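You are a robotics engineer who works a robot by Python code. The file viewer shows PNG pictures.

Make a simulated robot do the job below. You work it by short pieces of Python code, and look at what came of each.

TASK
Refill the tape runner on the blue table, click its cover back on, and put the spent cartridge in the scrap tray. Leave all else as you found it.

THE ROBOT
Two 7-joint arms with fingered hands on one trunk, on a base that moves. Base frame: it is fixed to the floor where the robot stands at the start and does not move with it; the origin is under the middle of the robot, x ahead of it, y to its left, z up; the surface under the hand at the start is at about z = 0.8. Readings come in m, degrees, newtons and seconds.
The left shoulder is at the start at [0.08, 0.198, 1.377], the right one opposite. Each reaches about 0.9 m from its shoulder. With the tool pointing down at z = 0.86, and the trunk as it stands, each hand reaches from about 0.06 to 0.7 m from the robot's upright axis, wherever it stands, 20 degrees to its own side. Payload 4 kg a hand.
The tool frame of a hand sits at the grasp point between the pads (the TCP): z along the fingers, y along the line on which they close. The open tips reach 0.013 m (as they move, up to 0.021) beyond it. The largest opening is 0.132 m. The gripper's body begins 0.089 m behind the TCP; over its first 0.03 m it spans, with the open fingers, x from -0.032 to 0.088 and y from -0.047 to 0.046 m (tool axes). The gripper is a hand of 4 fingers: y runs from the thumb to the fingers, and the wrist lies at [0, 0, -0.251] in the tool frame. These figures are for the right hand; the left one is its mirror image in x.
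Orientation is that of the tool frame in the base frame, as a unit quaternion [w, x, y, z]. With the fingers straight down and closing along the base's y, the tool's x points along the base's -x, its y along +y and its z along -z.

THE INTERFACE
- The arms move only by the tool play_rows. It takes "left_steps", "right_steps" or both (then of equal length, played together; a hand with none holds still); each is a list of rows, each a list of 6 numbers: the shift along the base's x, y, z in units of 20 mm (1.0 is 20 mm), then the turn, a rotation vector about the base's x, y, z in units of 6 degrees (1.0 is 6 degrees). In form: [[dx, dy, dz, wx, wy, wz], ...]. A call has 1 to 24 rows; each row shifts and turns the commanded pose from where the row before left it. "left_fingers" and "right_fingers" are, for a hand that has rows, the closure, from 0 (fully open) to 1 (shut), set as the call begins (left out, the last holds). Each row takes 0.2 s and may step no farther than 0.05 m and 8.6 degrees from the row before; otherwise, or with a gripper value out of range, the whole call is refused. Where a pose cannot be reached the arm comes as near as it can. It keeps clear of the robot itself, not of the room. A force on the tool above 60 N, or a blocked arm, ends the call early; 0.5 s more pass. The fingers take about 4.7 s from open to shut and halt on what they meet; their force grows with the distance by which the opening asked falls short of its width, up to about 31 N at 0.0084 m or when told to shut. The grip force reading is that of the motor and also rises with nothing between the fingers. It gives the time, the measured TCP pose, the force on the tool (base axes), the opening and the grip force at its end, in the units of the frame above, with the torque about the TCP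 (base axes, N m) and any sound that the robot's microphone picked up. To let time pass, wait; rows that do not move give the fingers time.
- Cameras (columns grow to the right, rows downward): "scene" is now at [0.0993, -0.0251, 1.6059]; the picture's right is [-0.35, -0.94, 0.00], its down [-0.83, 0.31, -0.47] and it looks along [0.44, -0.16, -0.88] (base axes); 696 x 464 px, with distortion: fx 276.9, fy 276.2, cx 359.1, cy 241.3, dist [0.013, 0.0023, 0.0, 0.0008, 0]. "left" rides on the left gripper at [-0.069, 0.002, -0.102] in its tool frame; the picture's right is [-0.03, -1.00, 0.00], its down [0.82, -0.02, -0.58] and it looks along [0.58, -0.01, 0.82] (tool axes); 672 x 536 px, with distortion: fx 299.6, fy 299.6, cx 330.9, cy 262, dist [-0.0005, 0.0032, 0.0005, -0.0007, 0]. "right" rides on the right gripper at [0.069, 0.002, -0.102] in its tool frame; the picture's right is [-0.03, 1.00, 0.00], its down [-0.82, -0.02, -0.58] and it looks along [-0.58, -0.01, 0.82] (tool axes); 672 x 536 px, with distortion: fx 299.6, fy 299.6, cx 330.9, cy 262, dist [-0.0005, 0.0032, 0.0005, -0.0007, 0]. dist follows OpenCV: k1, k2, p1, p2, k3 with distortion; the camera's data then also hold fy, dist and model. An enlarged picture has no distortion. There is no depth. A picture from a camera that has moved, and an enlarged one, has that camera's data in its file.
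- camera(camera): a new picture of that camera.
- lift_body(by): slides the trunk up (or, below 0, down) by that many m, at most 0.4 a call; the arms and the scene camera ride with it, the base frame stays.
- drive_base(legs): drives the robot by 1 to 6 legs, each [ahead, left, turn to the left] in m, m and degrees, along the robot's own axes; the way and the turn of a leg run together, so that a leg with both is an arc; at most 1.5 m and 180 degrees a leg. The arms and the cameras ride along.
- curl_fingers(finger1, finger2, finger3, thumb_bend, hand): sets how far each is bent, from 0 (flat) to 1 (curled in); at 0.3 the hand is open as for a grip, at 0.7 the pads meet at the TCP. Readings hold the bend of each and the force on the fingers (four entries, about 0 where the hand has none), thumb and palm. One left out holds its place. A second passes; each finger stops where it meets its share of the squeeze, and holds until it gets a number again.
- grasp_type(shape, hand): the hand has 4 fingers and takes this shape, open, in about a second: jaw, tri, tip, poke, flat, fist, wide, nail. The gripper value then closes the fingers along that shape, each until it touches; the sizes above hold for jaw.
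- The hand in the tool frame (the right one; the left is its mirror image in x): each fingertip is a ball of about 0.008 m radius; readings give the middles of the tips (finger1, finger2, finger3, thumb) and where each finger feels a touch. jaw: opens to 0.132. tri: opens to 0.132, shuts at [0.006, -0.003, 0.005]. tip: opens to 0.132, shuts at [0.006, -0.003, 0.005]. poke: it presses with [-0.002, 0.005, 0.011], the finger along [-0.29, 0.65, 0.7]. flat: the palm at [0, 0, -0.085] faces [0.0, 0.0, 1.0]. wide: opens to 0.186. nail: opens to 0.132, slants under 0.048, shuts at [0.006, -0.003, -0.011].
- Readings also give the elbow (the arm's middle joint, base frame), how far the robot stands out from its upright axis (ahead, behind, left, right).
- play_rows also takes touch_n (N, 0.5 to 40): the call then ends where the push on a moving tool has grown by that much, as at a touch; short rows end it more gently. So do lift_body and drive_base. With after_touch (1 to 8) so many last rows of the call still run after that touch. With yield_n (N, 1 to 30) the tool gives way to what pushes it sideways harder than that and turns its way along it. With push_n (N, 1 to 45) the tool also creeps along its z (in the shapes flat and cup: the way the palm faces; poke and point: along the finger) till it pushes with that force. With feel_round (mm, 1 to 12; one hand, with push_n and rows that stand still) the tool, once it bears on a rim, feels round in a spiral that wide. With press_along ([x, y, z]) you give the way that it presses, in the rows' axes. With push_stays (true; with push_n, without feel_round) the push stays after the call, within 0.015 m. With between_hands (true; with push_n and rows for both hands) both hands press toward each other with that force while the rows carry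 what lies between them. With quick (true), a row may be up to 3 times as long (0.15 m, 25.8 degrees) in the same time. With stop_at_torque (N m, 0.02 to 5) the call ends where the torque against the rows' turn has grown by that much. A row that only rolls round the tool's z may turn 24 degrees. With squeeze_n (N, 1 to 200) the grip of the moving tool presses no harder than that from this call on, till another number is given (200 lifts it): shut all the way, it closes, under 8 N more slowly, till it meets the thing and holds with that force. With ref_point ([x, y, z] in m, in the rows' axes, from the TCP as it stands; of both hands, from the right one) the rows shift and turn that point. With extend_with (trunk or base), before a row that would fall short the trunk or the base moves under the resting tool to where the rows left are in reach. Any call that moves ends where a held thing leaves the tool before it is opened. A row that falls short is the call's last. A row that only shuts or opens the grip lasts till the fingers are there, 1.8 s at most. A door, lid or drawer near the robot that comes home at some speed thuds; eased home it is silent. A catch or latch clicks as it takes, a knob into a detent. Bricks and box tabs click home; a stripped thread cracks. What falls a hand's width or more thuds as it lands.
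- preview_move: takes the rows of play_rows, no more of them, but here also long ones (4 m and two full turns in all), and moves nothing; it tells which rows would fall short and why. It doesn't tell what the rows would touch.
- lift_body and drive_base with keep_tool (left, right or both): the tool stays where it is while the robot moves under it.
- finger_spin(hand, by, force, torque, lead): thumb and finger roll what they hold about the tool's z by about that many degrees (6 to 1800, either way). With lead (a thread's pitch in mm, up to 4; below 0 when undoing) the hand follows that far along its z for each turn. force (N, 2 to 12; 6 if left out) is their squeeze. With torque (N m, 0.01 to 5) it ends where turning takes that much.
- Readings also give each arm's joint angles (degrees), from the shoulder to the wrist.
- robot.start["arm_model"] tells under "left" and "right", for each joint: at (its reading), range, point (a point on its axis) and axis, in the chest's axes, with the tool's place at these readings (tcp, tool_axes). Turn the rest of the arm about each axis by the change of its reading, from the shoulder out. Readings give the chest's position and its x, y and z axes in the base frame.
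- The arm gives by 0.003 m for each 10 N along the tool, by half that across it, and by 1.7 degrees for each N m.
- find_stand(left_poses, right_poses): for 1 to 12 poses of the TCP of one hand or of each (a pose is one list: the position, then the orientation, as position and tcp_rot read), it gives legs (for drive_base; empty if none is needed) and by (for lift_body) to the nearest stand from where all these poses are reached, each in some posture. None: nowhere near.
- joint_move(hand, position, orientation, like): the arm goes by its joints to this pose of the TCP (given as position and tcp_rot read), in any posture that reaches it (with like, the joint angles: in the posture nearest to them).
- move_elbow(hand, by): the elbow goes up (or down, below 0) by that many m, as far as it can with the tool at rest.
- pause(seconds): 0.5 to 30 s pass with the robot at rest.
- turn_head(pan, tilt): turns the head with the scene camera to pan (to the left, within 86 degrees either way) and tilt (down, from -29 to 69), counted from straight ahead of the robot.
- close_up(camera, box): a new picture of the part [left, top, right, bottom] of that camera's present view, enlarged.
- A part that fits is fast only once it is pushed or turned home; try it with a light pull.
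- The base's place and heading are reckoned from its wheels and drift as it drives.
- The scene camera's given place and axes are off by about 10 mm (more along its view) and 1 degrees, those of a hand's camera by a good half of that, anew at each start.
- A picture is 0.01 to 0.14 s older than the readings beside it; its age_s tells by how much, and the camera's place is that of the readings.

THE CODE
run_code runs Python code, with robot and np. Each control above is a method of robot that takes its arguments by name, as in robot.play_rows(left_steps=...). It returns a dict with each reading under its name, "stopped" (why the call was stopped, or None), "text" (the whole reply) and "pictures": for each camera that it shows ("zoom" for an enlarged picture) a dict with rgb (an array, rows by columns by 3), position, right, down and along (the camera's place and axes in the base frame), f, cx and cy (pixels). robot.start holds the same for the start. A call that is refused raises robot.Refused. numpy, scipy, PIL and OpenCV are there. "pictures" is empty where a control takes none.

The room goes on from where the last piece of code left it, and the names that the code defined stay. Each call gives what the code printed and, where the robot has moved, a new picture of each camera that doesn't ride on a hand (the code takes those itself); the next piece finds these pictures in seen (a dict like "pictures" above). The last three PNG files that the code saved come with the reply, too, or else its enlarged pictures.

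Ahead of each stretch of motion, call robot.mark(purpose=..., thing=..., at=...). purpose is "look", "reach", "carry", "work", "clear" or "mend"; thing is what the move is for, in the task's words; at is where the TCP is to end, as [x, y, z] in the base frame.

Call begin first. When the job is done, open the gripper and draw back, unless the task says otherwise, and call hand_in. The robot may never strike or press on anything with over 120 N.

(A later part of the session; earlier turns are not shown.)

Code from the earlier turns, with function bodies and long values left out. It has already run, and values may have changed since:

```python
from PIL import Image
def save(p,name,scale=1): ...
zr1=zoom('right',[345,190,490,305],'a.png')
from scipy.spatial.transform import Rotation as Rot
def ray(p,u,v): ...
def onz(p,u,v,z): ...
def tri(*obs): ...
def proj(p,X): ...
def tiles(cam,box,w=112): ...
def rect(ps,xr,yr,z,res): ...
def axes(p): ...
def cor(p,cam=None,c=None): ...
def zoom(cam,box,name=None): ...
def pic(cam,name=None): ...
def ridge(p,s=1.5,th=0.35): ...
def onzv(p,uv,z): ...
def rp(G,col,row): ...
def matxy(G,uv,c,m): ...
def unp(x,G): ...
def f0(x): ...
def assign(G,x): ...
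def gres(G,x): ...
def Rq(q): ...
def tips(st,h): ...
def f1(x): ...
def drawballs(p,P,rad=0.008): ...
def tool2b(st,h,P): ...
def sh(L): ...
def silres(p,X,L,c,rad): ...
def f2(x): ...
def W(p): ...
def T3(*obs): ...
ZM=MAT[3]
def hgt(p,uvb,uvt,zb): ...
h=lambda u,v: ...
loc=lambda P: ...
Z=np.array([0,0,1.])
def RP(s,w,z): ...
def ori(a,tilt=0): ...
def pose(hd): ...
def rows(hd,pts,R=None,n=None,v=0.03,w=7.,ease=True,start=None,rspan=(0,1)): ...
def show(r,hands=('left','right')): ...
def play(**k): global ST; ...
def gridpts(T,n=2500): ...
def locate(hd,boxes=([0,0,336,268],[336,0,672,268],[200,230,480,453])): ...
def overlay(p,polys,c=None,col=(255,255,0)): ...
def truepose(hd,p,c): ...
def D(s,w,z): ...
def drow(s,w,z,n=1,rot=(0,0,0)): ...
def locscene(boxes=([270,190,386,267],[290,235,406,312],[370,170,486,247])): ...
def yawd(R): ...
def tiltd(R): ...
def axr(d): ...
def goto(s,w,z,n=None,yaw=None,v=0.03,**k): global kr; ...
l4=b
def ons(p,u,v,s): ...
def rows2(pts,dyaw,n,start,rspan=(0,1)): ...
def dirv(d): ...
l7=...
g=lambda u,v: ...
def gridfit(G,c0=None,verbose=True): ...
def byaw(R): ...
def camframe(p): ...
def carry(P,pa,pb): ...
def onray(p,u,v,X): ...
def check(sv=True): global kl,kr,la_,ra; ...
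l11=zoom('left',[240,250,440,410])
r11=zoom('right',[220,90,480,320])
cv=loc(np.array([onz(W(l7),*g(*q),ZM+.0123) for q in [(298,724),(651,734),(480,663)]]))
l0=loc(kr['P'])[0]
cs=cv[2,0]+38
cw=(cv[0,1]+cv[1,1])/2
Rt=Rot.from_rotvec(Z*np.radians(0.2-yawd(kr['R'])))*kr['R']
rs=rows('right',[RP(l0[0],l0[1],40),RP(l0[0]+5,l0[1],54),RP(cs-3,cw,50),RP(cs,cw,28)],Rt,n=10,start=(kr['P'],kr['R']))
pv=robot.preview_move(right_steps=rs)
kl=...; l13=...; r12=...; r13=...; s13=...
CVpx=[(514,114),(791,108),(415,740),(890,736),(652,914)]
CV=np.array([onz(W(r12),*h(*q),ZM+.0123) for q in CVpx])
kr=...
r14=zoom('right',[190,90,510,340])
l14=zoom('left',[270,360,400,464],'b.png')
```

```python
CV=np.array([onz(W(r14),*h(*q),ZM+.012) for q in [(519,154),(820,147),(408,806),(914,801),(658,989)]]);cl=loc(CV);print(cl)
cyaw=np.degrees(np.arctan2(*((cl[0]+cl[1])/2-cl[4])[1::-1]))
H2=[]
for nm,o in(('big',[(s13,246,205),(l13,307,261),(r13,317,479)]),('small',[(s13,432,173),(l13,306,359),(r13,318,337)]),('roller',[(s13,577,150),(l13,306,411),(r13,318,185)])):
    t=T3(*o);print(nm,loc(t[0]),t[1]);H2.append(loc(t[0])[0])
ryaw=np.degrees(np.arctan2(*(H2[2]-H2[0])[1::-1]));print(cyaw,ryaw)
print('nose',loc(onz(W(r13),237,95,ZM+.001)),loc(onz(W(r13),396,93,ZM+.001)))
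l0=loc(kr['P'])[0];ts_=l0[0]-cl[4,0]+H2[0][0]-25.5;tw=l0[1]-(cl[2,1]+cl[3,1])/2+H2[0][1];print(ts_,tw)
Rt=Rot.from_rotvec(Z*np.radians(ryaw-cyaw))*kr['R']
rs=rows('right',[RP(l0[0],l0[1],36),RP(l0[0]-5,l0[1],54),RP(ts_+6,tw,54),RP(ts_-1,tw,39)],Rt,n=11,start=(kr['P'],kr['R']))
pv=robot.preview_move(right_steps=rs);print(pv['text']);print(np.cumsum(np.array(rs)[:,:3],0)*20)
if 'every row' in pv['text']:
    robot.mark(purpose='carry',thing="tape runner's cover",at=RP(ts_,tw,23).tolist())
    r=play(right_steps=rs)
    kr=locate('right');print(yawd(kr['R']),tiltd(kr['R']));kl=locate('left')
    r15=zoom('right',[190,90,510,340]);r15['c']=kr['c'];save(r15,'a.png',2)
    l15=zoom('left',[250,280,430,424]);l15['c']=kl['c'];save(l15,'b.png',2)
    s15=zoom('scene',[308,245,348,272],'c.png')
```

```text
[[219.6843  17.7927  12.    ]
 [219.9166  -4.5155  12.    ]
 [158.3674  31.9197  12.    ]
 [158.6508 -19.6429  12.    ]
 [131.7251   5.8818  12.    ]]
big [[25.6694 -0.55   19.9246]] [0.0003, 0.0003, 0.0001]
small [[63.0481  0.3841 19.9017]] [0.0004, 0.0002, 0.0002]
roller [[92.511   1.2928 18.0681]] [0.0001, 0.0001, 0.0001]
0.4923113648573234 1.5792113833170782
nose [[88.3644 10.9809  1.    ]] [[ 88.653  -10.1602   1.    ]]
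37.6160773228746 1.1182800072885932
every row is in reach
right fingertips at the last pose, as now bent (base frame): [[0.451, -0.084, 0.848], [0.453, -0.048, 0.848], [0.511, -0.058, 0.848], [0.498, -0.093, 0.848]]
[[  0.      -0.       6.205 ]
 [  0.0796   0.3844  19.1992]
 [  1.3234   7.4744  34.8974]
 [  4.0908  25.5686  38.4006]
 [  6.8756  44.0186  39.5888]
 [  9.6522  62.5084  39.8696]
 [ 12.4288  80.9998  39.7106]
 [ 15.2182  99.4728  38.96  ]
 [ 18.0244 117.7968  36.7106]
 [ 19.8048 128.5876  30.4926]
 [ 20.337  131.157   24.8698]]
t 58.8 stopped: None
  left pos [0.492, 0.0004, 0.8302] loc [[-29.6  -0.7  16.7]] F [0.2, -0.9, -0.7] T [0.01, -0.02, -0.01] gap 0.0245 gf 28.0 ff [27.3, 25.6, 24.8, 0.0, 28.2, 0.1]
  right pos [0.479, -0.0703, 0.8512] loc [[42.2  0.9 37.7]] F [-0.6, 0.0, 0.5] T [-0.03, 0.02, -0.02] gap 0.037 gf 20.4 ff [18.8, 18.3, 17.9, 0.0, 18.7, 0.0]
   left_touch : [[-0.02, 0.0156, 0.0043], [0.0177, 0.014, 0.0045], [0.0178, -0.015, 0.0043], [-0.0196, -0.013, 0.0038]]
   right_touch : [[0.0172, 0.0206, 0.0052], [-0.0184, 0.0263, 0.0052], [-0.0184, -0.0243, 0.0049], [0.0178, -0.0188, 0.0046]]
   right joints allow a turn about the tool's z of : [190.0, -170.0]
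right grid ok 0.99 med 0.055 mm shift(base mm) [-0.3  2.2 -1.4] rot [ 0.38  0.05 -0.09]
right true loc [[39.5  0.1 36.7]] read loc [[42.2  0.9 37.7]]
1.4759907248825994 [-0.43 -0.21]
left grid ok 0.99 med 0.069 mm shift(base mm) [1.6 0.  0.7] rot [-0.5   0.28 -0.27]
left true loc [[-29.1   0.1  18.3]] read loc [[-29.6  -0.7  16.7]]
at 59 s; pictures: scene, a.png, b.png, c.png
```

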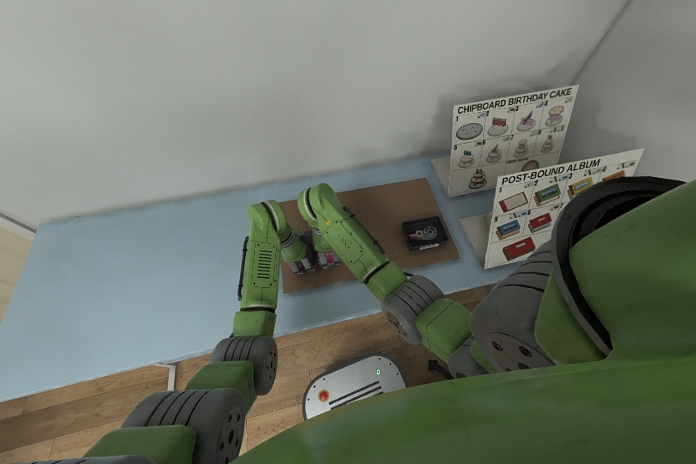

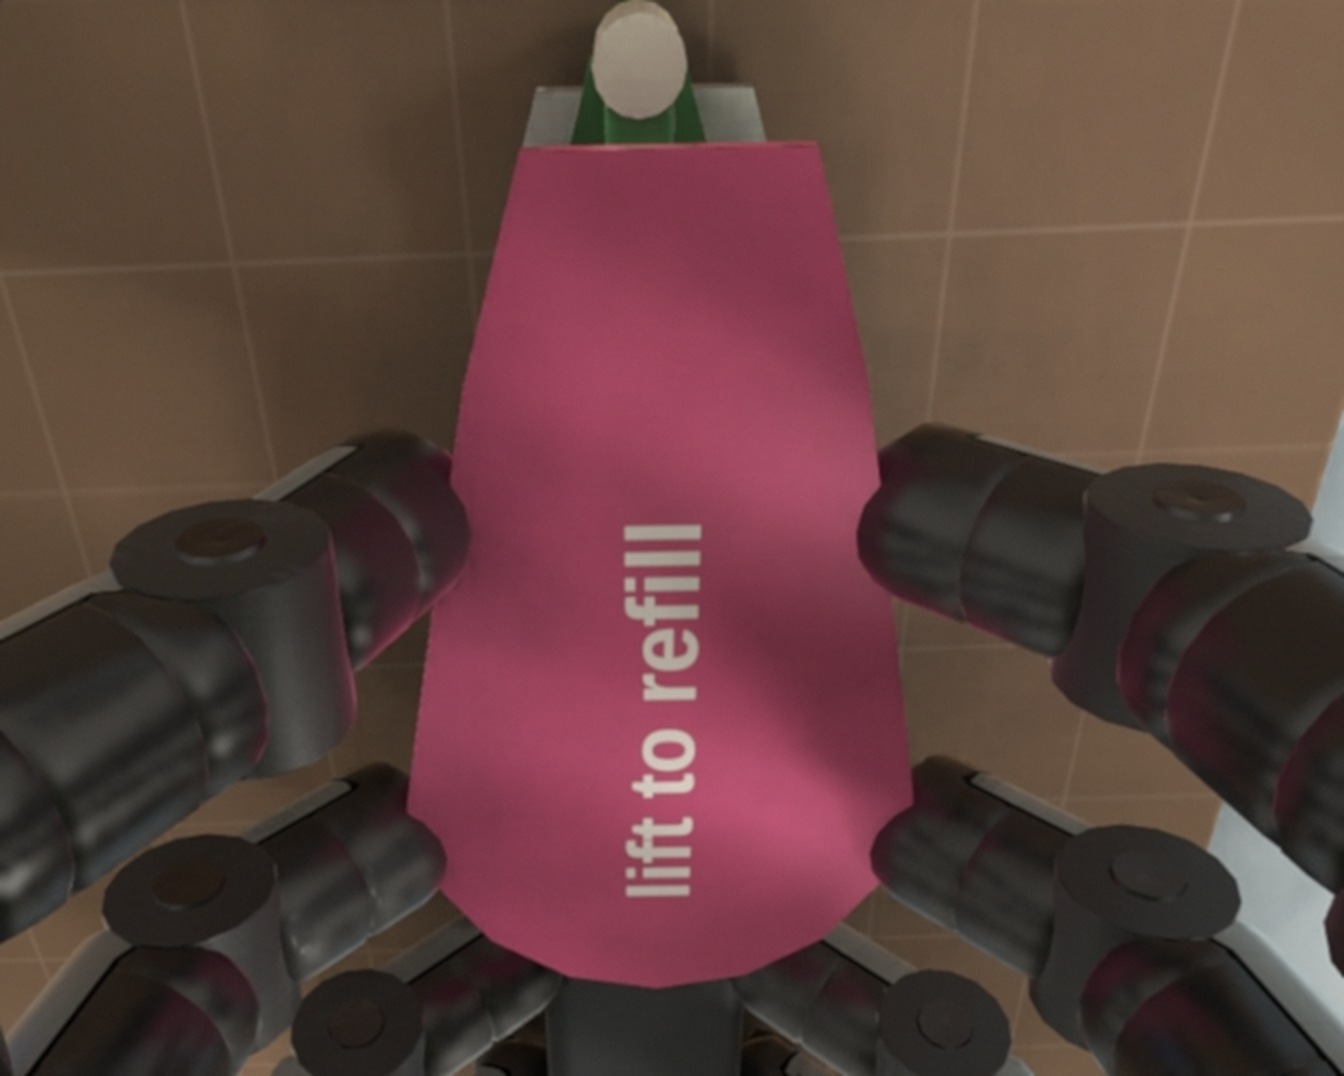

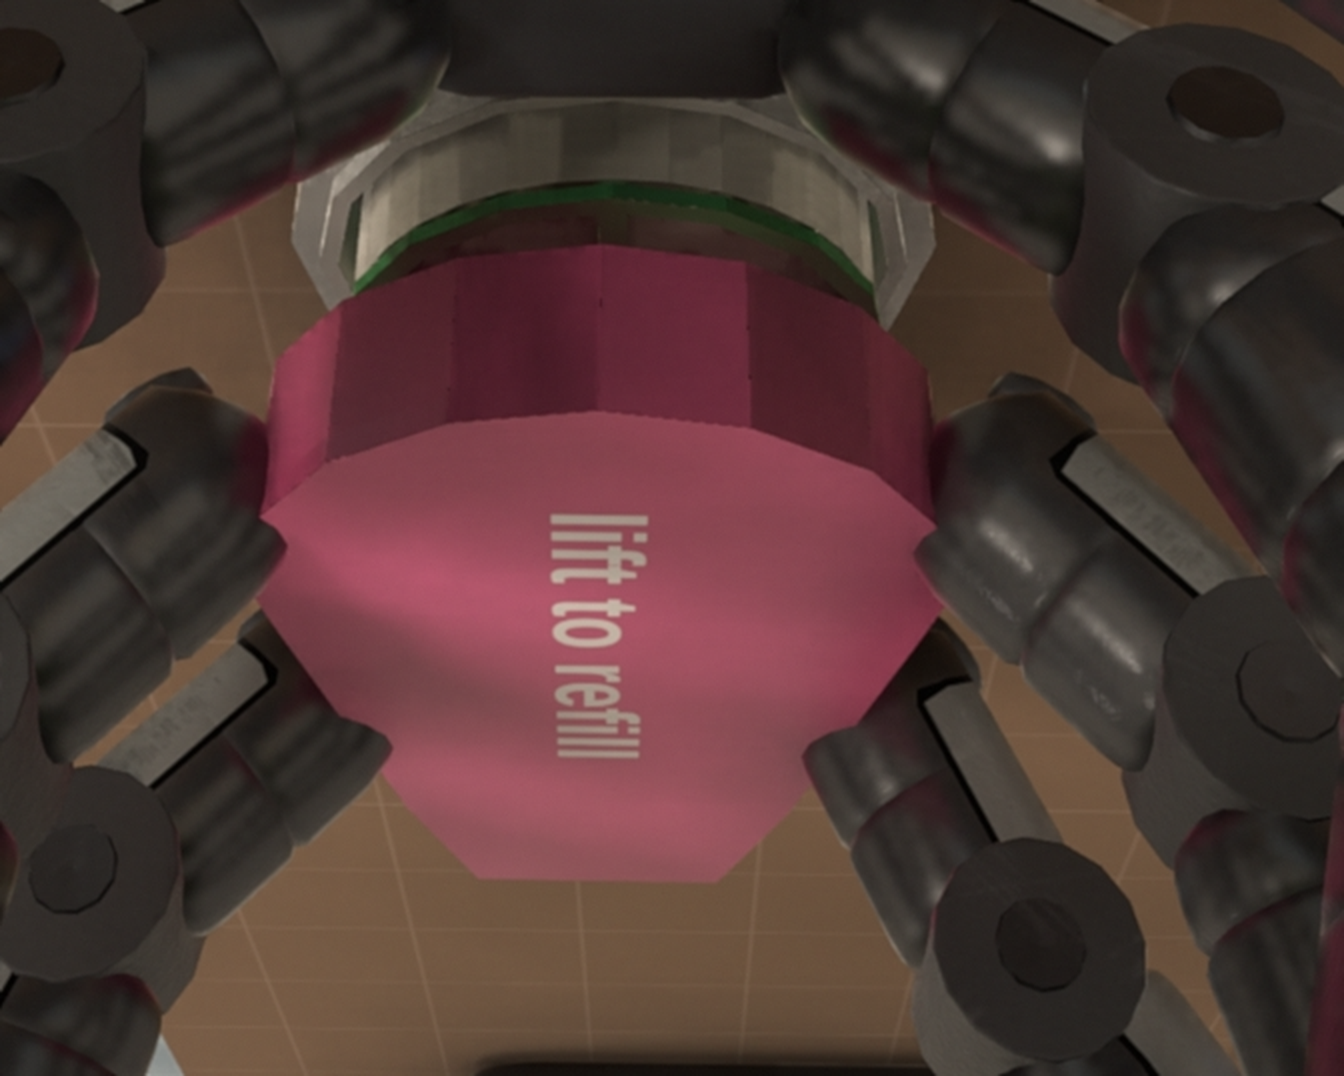

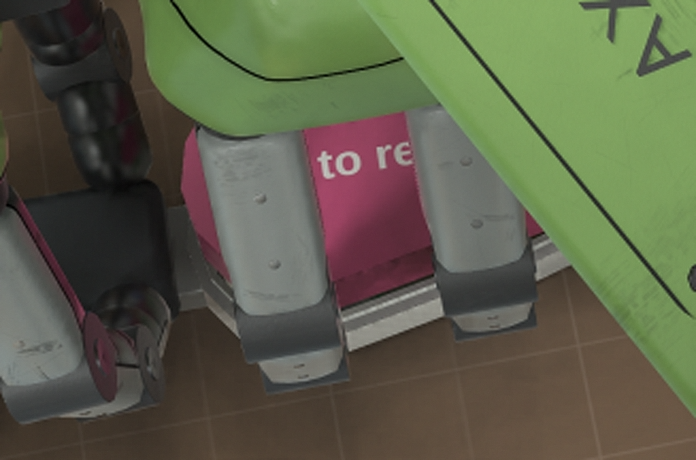

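```python
C3=[T3((r15,*h(*a)),(l15,*h(*b))) for a,b in (((520,151),(718,882)),((820,145),(479,878)),((657,988),(600,411)))]
for t in C3: print('cover',loc(t[0]),t[1])
B3=[T3((r15,*h(537,92)),(r13,236,113)),T3((r15,*h(753,92)),(r13,398,111)),T3((l15,*h(936,242)),(r13,148,411)),T3((l15,*h(292,239)),(r13,482,410))]
for t in B3: print('body',loc(t[0]),t[1])
print(hgt(l15,h(600,411),h(601,244),C3[2][0][2])[1]*1000)
C3=np.array([t[0] for t in C3]);B3=np.array([t[0] for t in B3])
cn=(C3[0]+C3[1])/2;u=(cn-C3[2]);print('len',np.linalg.norm(u));u/=np.linalg.norm(u)
CK=np.array([cn-0.0612*u,cn]);BK=np.array([(B3[2]+B3[3])/2,(B3[0]+B3[1])/2])
print(loc(CK)-loc(BK))
```

```text
cover [[88.635  11.5872 37.2782]] [0.0002, 0.0002]
cover [[ 89.1685 -10.3197  37.3449]] [0.0001, 0.0001]
cover [[ 2.4059 -1.4125 37.4475]] [0.0001, 0.0001]
body [[88.04   11.3312  3.7145]] [0.0002, 0.0002]
body [[88.129  -9.6422  3.5067]] [0.0006, 0.0006]
body [[24.6358 25.1864  9.3594]] [0.0002, 0.0002]
body [[ 26.2016 -25.9838   9.9529]] [0.0003, 0.0003]
[ -0.1526   0.0293 -12.4479]
len 0.08652023088838452
[[ 2.3003 -0.415  27.7516]
 [ 0.8173 -0.2108 33.7009]]
at 59 s; pictures: none, as the robot has not moved
```

```python
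print(loc(onz(W(zr1),*h(158,310),ZM)))
hub=T3((s13,246,205),(l13,307,261),(r13,317,479))[0]
bw=BK[0].copy();bu=BK[1]-BK[0];bu[2]=0;bu/=np.linalg.norm(bu);bw[2]=ZM+.022
TK=np.array([bw+0.0001*bu,bw+0.0613*bu])
def check2():
    global kr,kl,ra,la_
    kr=locate('right');kl=locate('left')
    ra=zoom('right',[190,90,510,340]);ra['c']=kr['c'];la_=zoom('left',[250,280,430,424]);la_['c']=kl['c']
    save(ra,'a.png',1.5);save(la_,'b.png',1.5);zoom('scene',[308,245,348,272],'c.png')
    e=loc(carry(CK,r15,ra))-loc(carry(TK,l15,la_));print('cover - seat',e.round(2));return e
r=play(right_steps=drow(-2.0,0.2,-4,2)+drow(0,0,-6,2),touch_n=3)
e=check2()
```

```text
[[88.585  -9.8243  0.    ]]
t 60.1 stopped: None
  left pos [0.492, 0.0005, 0.8302] loc [[-29.7  -0.7  16.7]] F [0.3, -0.2, -0.4] T [0.0, 0.03, 0.01] gap 0.0245 gf 27.9 ff [27.3, 25.7, 24.8, 0.0, 28.1, 0.1]
  right pos [0.4801, -0.0685, 0.8421] loc [[40.2  1.6 28.6]] F [0.2, 0.2, -0.2] T [0.0, -0.02, 0.01] gap 0.037 gf 20.3 ff [18.7, 18.4, 18.0, 0.1, 18.6, 0.0]
   left_touch : [[-0.0193, 0.0153, 0.0039], [0.0173, 0.014, 0.004], [0.0175, -0.0142, 0.0036], [-0.0191, -0.0131, 0.0036]]
   right_touch : [[0.0173, 0.021, 0.0051], [-0.0174, 0.0258, 0.0053], [-0.0185, -0.024, 0.0056], [0.0183, -0.0188, 0.0047]]
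   right joints allow a turn about the tool's z of : [190.0, -170.0]
right grid ok 0.99 med 0.049 mm shift(base mm) [-0.   1.1 -1.9] rot [ 0.39  0.03 -0.1 ]
right true loc [[38.4  1.3 27.1]] read loc [[40.2  1.6 28.6]]
left grid ok 0.99 med 0.074 mm shift(base mm) [ 1.6 -0.   0.8] rot [-0.5   0.28 -0.27]
left true loc [[-29.1   0.1  18.4]] read loc [[-29.7  -0.7  16.7]]
cover - seat [[ 0.04 -0.26  6.67]
 [ 0.03 -0.01  6.5 ]]
at 60 s; pictures: scene, a.png, b.png, c.png
```

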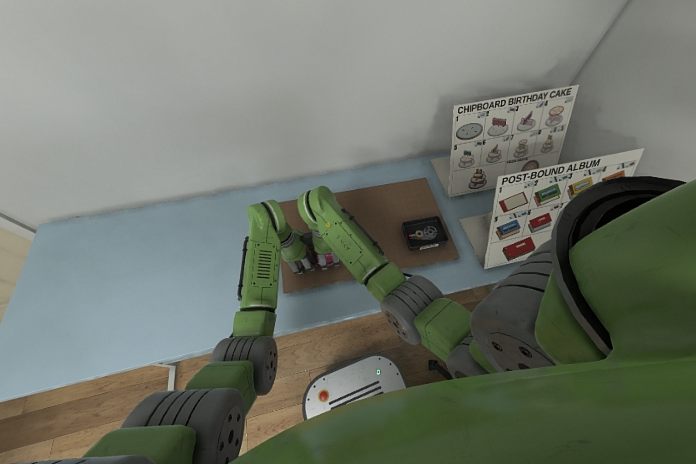

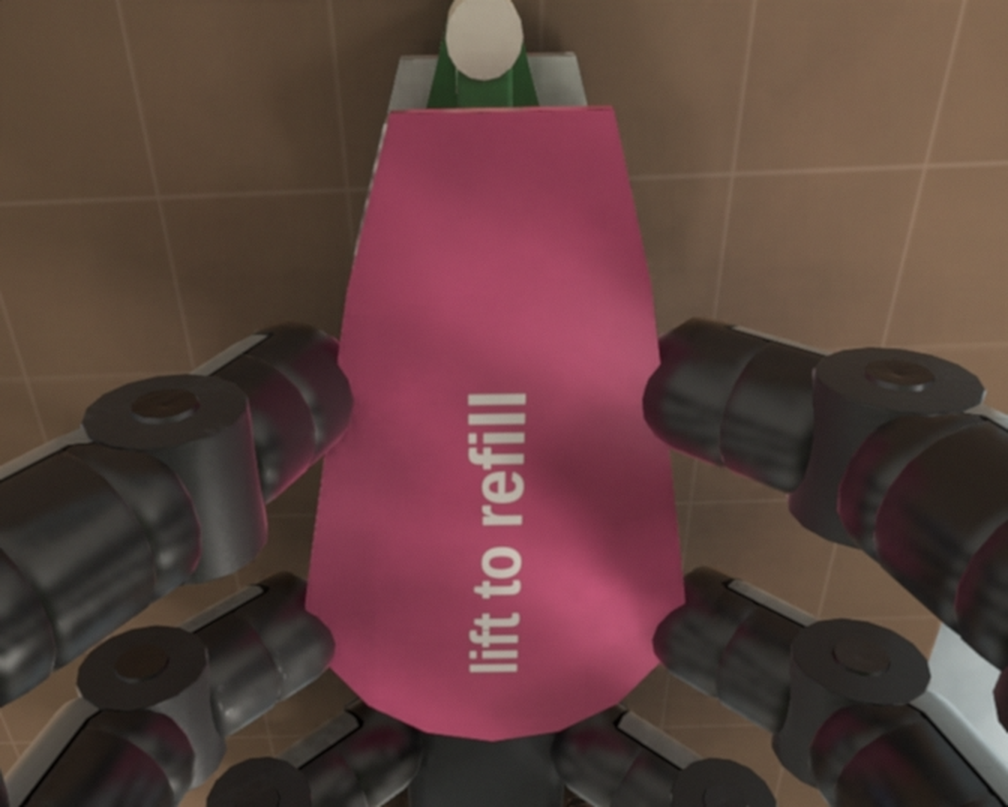

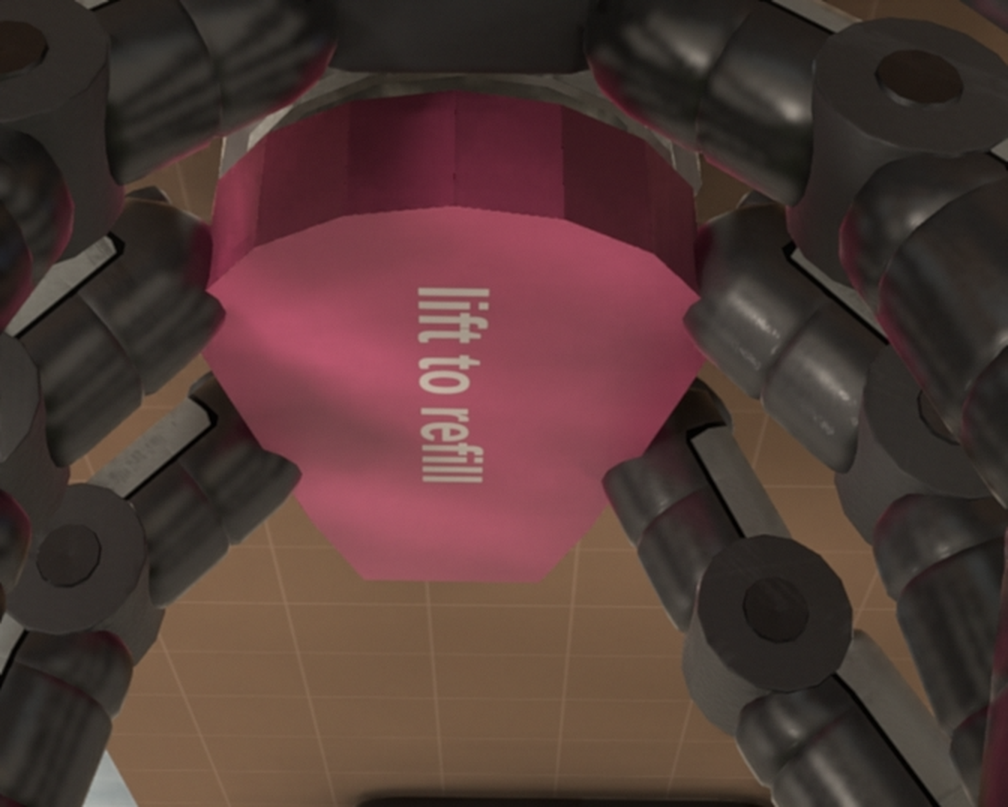

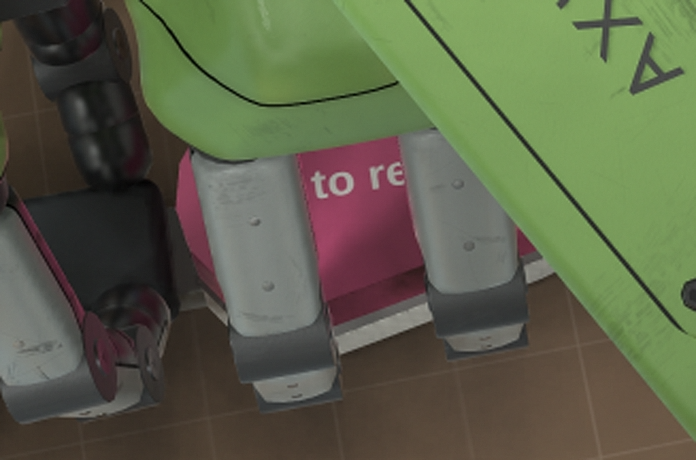

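```python
robot.mark(purpose='work',thing="tape runner's cover",at=RP(38.4,1.3,20).tolist())
r=play(right_steps=drow(0,0,-4,2)+drow(0,0,-9,8),touch_n=15)
e=check2()
```

```text
t 62.4 stopped: None
  left pos [0.4922, -0.0002, 0.8297] loc [[-29.1  -0.4  16.2]] F [0.9, -0.9, 0.0] T [0.0, -0.06, 0.04] gap 0.0245 gf 27.8 ff [26.9, 25.2, 25.0, 0.0, 28.2, 0.0]
  right pos [0.4803, -0.0678, 0.8345] loc [[39.5  1.7 21. ]] F [-2.6, 0.9, 11.6] T [-0.02, 0.06, 0.0] gap 0.0372 gf 20.0 ff [20.8, 20.6, 18.6, 0.0, 20.5, 0.0]
   left_touch : [[-0.0195, 0.0144, 0.0035], [0.0176, 0.0149, 0.004], [0.0177, -0.0139, 0.0037], [-0.0186, -0.0129, 0.0044]]
   right_touch : [[0.0173, 0.0206, 0.0047], [-0.0184, 0.0258, 0.005], [-0.017, -0.0243, 0.005], [0.0181, -0.0187, 0.0048]]
   right joints allow a turn about the tool's z of : [180.0, -170.0]
   heard : snap
right grid ok 0.99 med 0.049 mm shift(base mm) [0.1 2.3 0.6] rot [ 0.48 -0.14 -0.16]
right true loc [[36.3  1.5 22.2]] read loc [[39.5  1.7 21. ]]
left grid ok 0.99 med 0.075 mm shift(base mm) [ 1.2 -0.1  0.2] rot [-0.4   0.28 -0.18]
left true loc [[-28.5   0.2  17.1]] read loc [[-29.1  -0.4  16.2]]
cover - seat [[-0.07  0.64 -0.24]
 [-0.08  0.83 -0.49]]
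at 62 s; pictures: scene, a.png, b.png, c.png
```

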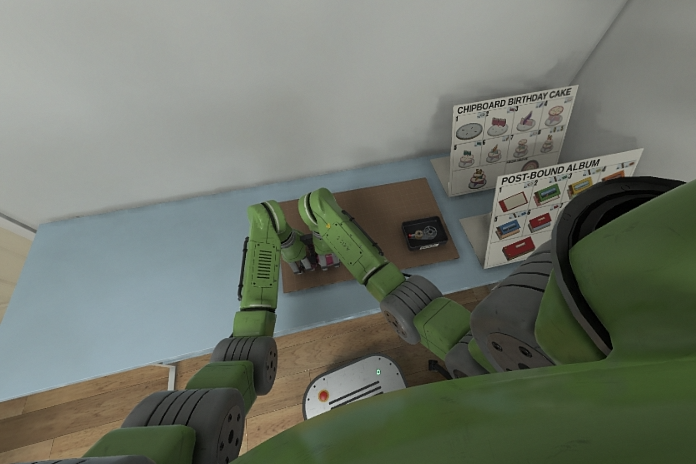

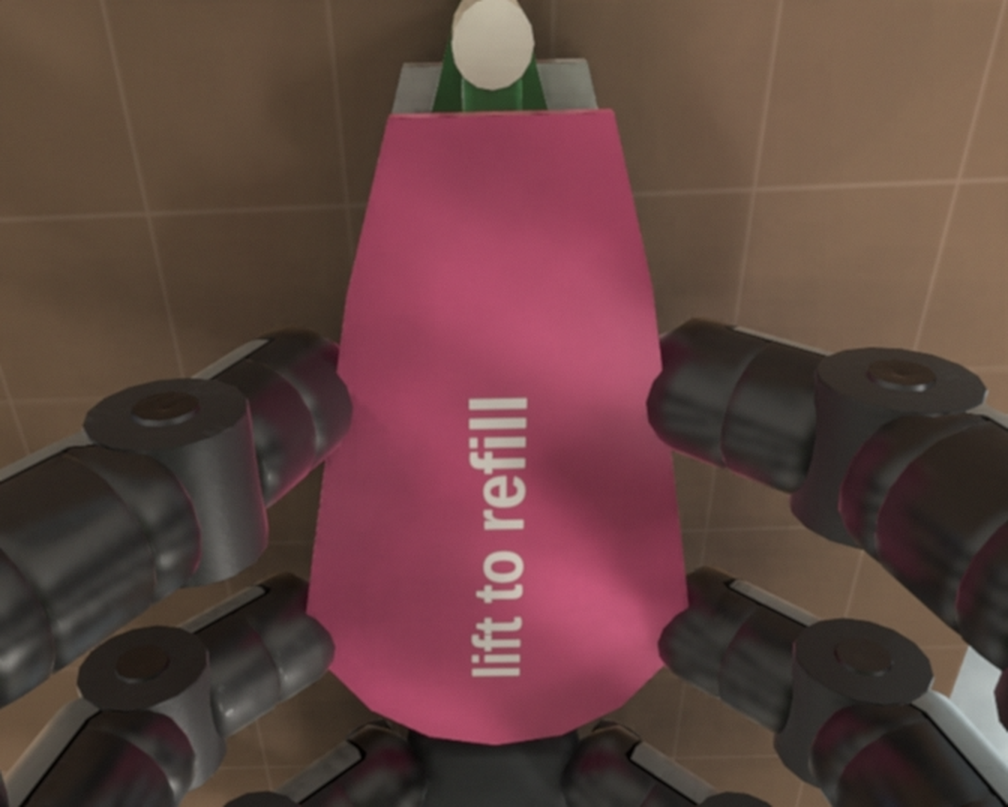

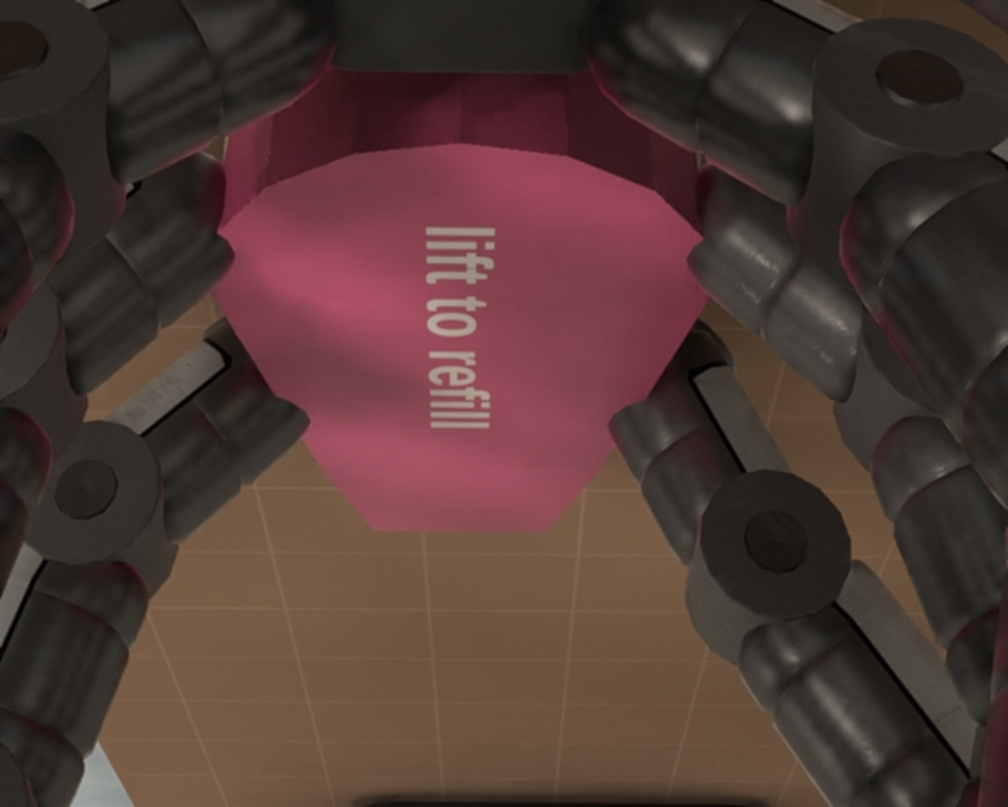

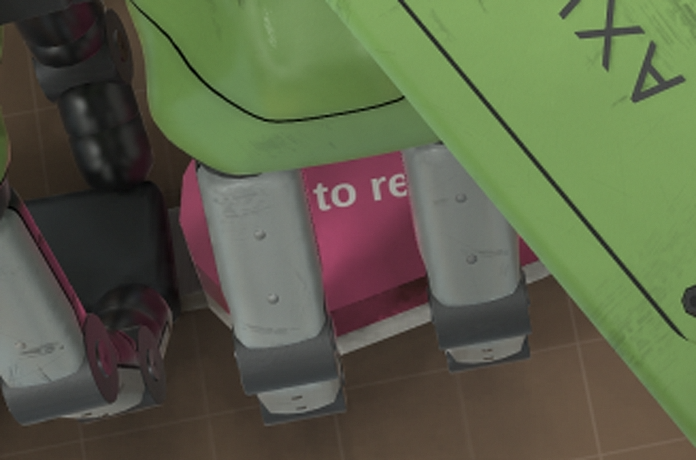

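```python
robot.mark(purpose='work',thing="tape runner's cover",at=RP(38.4,1.3,23).tolist())
r=play(right_steps=drow(0,0,6.3,4)+[[0]*6]*3)
e=check2()
```

```text
t 63.9 stopped: None
  left pos [0.4924, -0.001, 0.8314] loc [[-28.4  -0.   17.9]] F [-0.2, 0.5, 0.2] T [0.04, -0.06, 0.0] gap 0.0245 gf 28.0 ff [27.6, 25.8, 24.5, 0.1, 28.3, 0.1]
  right pos [0.4794, -0.068, 0.8361] loc [[39.9  0.8 22.6]] F [0.4, 0.5, 0.5] T [0.05, 0.01, -0.03] gap 0.0372 gf 20.1 ff [19.7, 19.4, 19.4, 0.0, 20.2, 0.0]
   left_mean force : [-0.72, 0.51, 0.08]
   left_touch : [[-0.0187, 0.0145, 0.0047], [0.0174, 0.0135, 0.0045], [0.0182, -0.014, 0.004], [-0.0193, -0.0132, 0.0038]]
   right_mean force : [0.59, -0.16, 0.96]
   right_touch : [[0.0168, 0.0209, 0.0046], [-0.0173, 0.0259, 0.0053], [-0.0179, -0.024, 0.0049], [0.0181, -0.0191, 0.0049]]
   right joints allow a turn about the tool's z of : [180.0, -170.0]
right grid ok 0.99 med 0.050 mm shift(base mm) [ 0.4 -0.1 -0.2] rot [ 0.47 -0.03 -0.17]
right true loc [[39.1  1.3 22.9]] read loc [[39.9  0.8 22.6]]
left grid ok 0.99 med 0.072 mm shift(base mm) [-0.4 -0.7  0.9] rot [-0.43  0.33 -0.21]
left true loc [[-26.8  -1.   19.6]] read loc [[-28.4  -0.   17.9]]
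cover - seat [[-0.13  0.33  0.05]
 [-0.14  0.54 -0.11]]
at 64 s; pictures: scene, a.png, b.png, c.png
```

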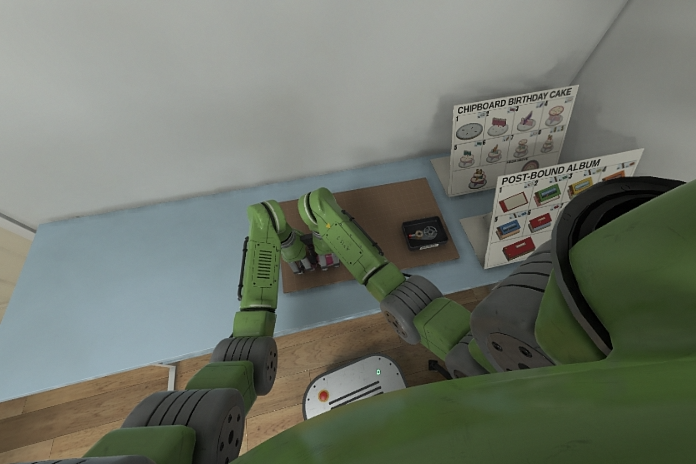

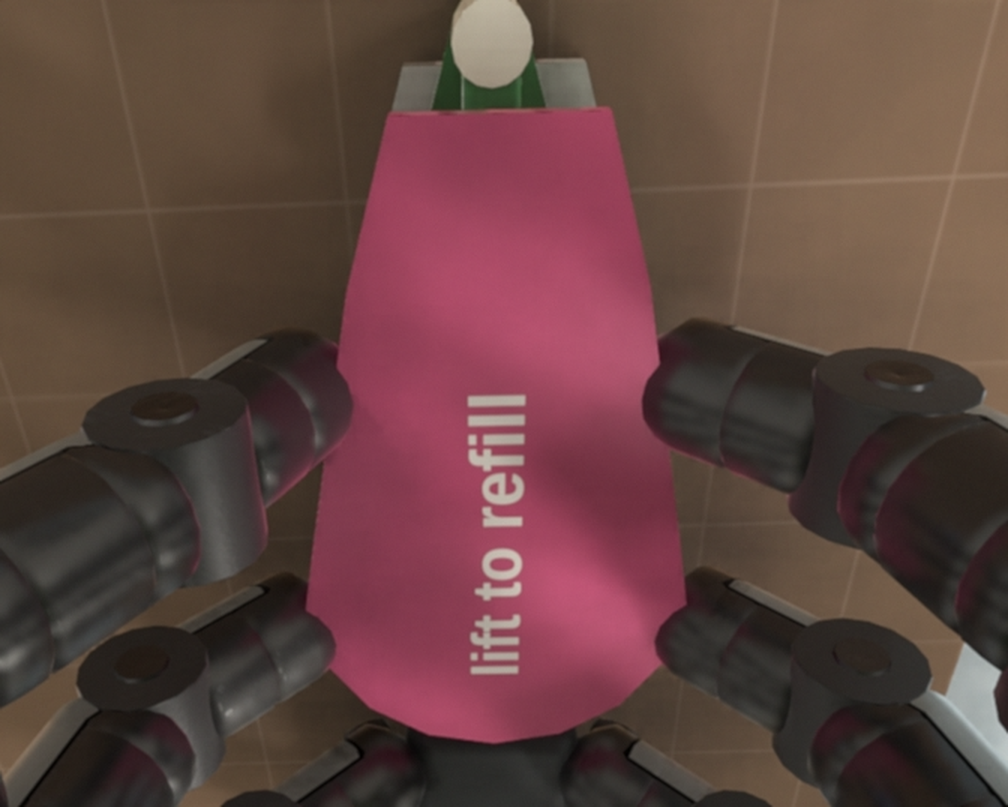

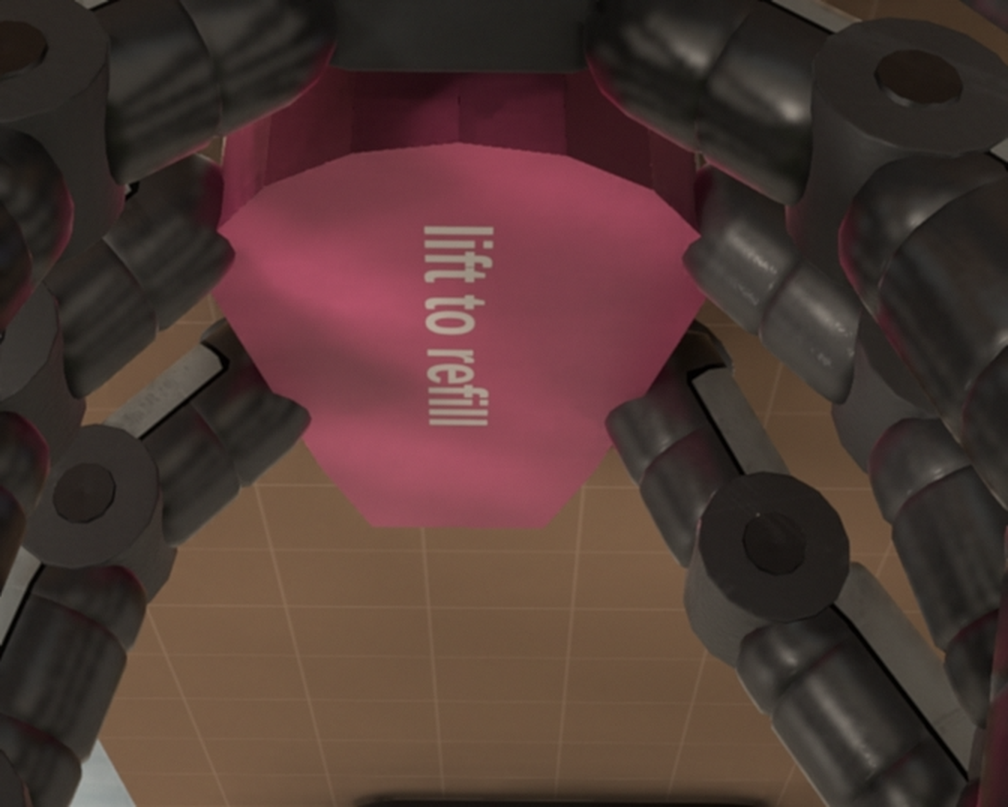

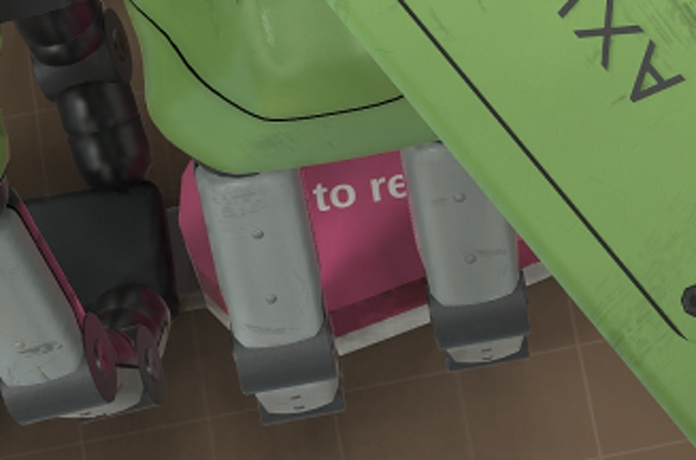

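```python
r=play(right_steps=drow(0,0,2.2,2)+[[0]*6]*3)
e=check2()
```

```text
t 65.0 stopped: None
  left pos [0.491, 0.0001, 0.8323] loc [[-29.1  -1.6  18.8]] F [-0.4, 0.3, 1.3] T [-0.07, 0.01, 0.0] gap 0.0246 gf 27.9 ff [27.3, 26.1, 24.7, 0.1, 28.2, 0.0]
  right pos [0.4809, -0.0682, 0.8381] loc [[39.8  2.3 24.6]] F [-0.4, -0.4, -2.3] T [-0.05, 0.03, 0.01] gap 0.0372 gf 20.1 ff [19.8, 19.0, 18.7, 0.0, 20.6, 0.0]
   left_mean force : [-1.12, 0.73, 0.84]
   left_touch : [[-0.0192, 0.0153, 0.0043], [0.0185, 0.0138, 0.0041], [0.0191, -0.0138, 0.0042], [-0.019, -0.0132, 0.0031]]
   right_mean force : [0.69, -0.58, -1.83]
   right_touch : [[0.0173, 0.0207, 0.005], [-0.017, 0.0262, 0.0049], [-0.0173, -0.0241, 0.005], [0.0177, -0.0189, 0.0049]]
   right joints allow a turn about the tool's z of : [180.0, -170.0]
right grid ok 0.99 med 0.049 mm shift(base mm) [ 0.1  1.2 -0.4] rot [ 0.43 -0.05 -0.18]
right true loc [[37.8  2.4 24.6]] read loc [[39.8  2.3 24.6]]
left grid ok 0.99 med 0.071 mm shift(base mm) [2.3 0.6 0.3] rot [-0.43  0.29 -0.28]
left true loc [[-29.5  -0.2  19.9]] read loc [[-29.1  -1.6  18.8]]
cover - seat [[-0.2   0.29  1.35]
 [-0.2   0.53  1.12]]
at 65 s; pictures: scene, a.png, b.png, c.png
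```

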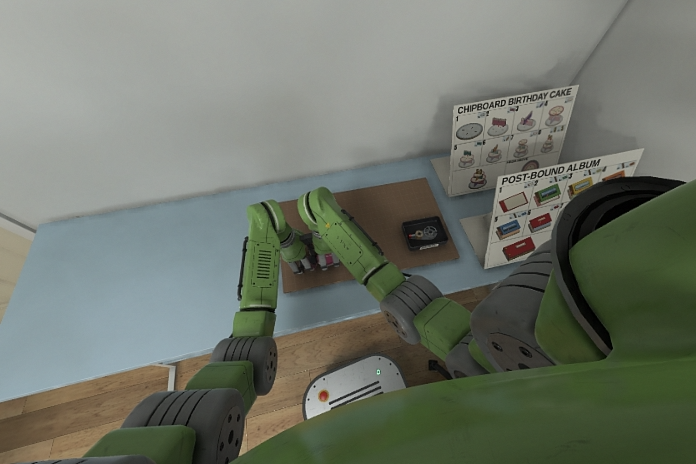

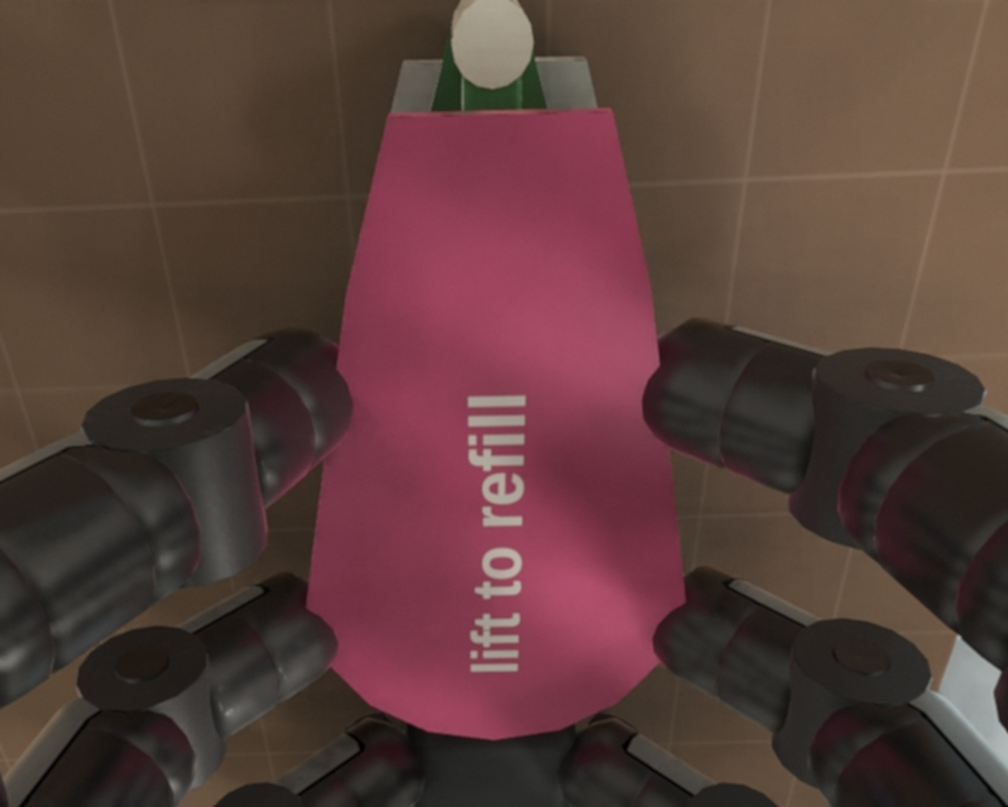

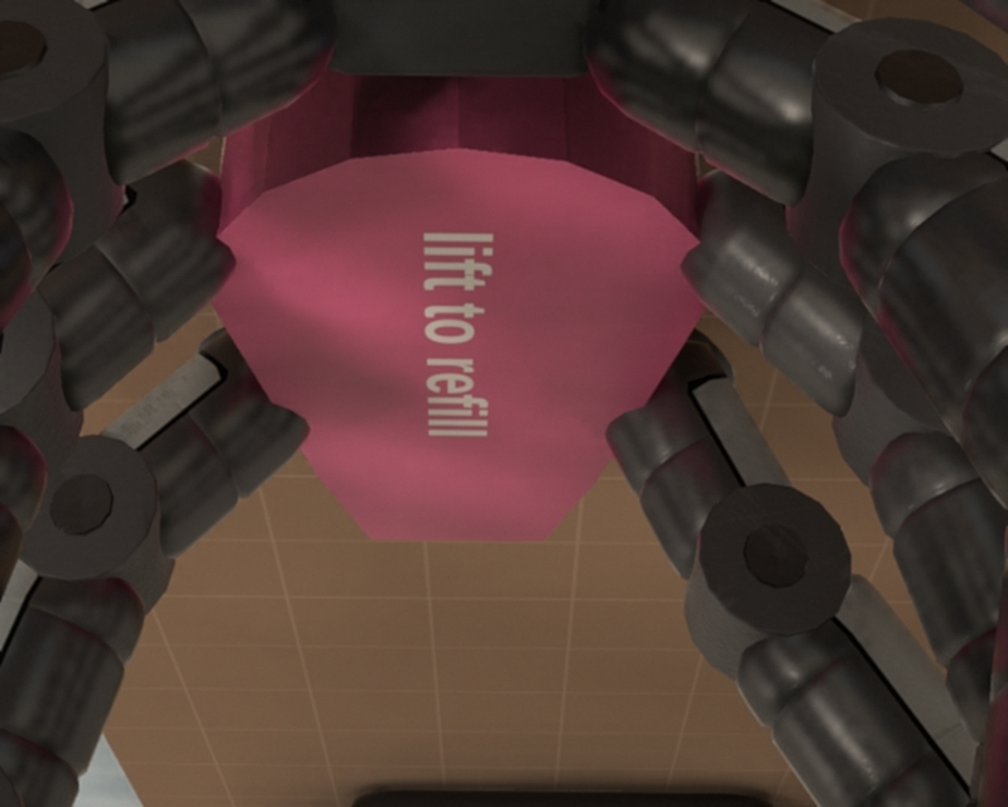

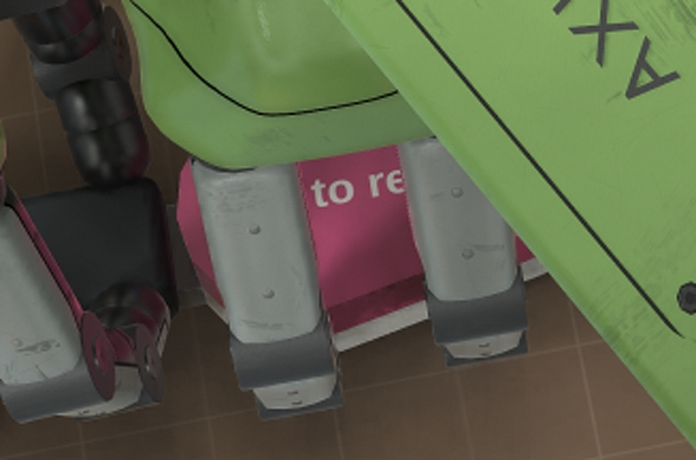

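```python
r=play(right_steps=drow(0,0,-2.2,2))
robot.mark(purpose='clear',thing="tape runner",at=RP(130,-20,140).tolist())
r=play(left_steps=[[0]*6],right_steps=[[0]*6],left_fingers=0.62,right_fingers=0.48)
if r['left_finger_gap']>0.04 and r['right_finger_gap']>0.058:
    pl=pose('left')[0];pr=pose('right')[0]
    ls=rows('left',[pl+D(-8,0,45),pl+D(-90,-15,110)],None,n=9);rs=rows('right',[pr+D(2,0,50),pr+D(100,-20,118)],None,n=9)
    pv=robot.preview_move(left_steps=ls,right_steps=rs);print(pv['text'])
    if 'every row' in pv['text']:
        r=play(left_steps=ls,right_steps=rs,left_fingers=0.0,right_fingers=0.0)
a=zoom('scene',[295,238,355,278],'a.png');b=zoom('scene',[270,170,470,303],'b.png');pic('right','c.png')
```

```text
t 65.9 stopped: None
  left pos [0.4918, -0.0011, 0.8308] loc [[-28.1  -0.6  17.3]] F [-0.2, -0.3, -0.3] T [0.01, -0.02, 0.01] gap 0.0245 gf 28.2 ff [27.4, 25.7, 24.7, 0.2, 28.4, 0.0]
  right pos [0.4787, -0.0683, 0.8375] loc [[40.3  0.2 24. ]] F [0.5, 0.5, -0.1] T [0.04, 0.0, -0.04] gap 0.0372 gf 20.5 ff [19.4, 18.9, 18.2, 0.0, 20.3, 0.0]
   left_touch : [[-0.0192, 0.0151, 0.0043], [0.0186, 0.014, 0.0038], [0.0191, -0.0142, 0.0045], [-0.0195, -0.0128, 0.0042]]
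   right_touch : [[0.0167, 0.0208, 0.0049], [-0.0172, 0.0256, 0.0055], [-0.0172, -0.0241, 0.005], [0.0175, -0.0197, 0.0044]]
   right joints allow a turn about the tool's z of : [180.0, -170.0]
t 67.3 stopped: None
  left pos [0.4919, -0.0008, 0.831] loc [[-28.4  -0.6  17.5]] F [0.3, -1.4, 0.2] T [0.05, -0.03, 0.03] gap 0.0509 gf 0.1 ff [0.0, 0.1, 0.0, 0.0, 0.0, 0.1]
  right pos [0.4786, -0.0685, 0.8374] loc [[40.5  0.1 23.9]] F [0.5, -0.8, 0.3] T [0.02, 0.01, 0.0] gap 0.0683 gf 0.1 ff [0.1, 0.0, 0.0, 0.1, 0.1, 0.0]
   left_mean force : [-0.1, -0.3, -0.05]
   right_mean force : [0.16, 0.36, 0.14]
   left joints allow a turn about the tool's z of : [140.0, -200.0]
   right joints allow a turn about the tool's z of : [180.0, -170.0]
every row is in reach
left fingertips at the last pose, as now bent (base frame): [[0.467, 0.114, 0.933], [0.46, 0.079, 0.94], [0.524, 0.066, 0.941], [0.532, 0.101, 0.933]]
right fingertips at the last pose, as now bent (base frame): [[0.395, -0.173, 0.949], [0.401, -0.137, 0.949], [0.484, -0.152, 0.949], [0.478, -0.189, 0.949]]
t 69.6 stopped: None
  left pos [0.4971, 0.0914, 0.9414] loc [[-119.8  -14.2  127.9]] F [0.5, 0.6, -0.5] T [0.0, -0.01, 0.03] gap 0.1317 gf 0.0 ff [0.0, 0.0, 0.0, 0.1, 0.0, 0.1]
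  right pos [0.4395, -0.1631, 0.9551] loc [[141.1 -19.  141.6]] F [0.0, -0.3, 0.0] T [-0.01, -0.03, 0.01] gap 0.1319 gf 0.1 ff [0.0, 0.0, 0.0, 0.0, 0.0, 0.0]
   left joints allow a turn about the tool's z of : [120.0, -240.0]
   right joints allow a turn about the tool's z of : [230.0, -140.0]
at 70 s; pictures: scene, a.png, b.png, c.png
```

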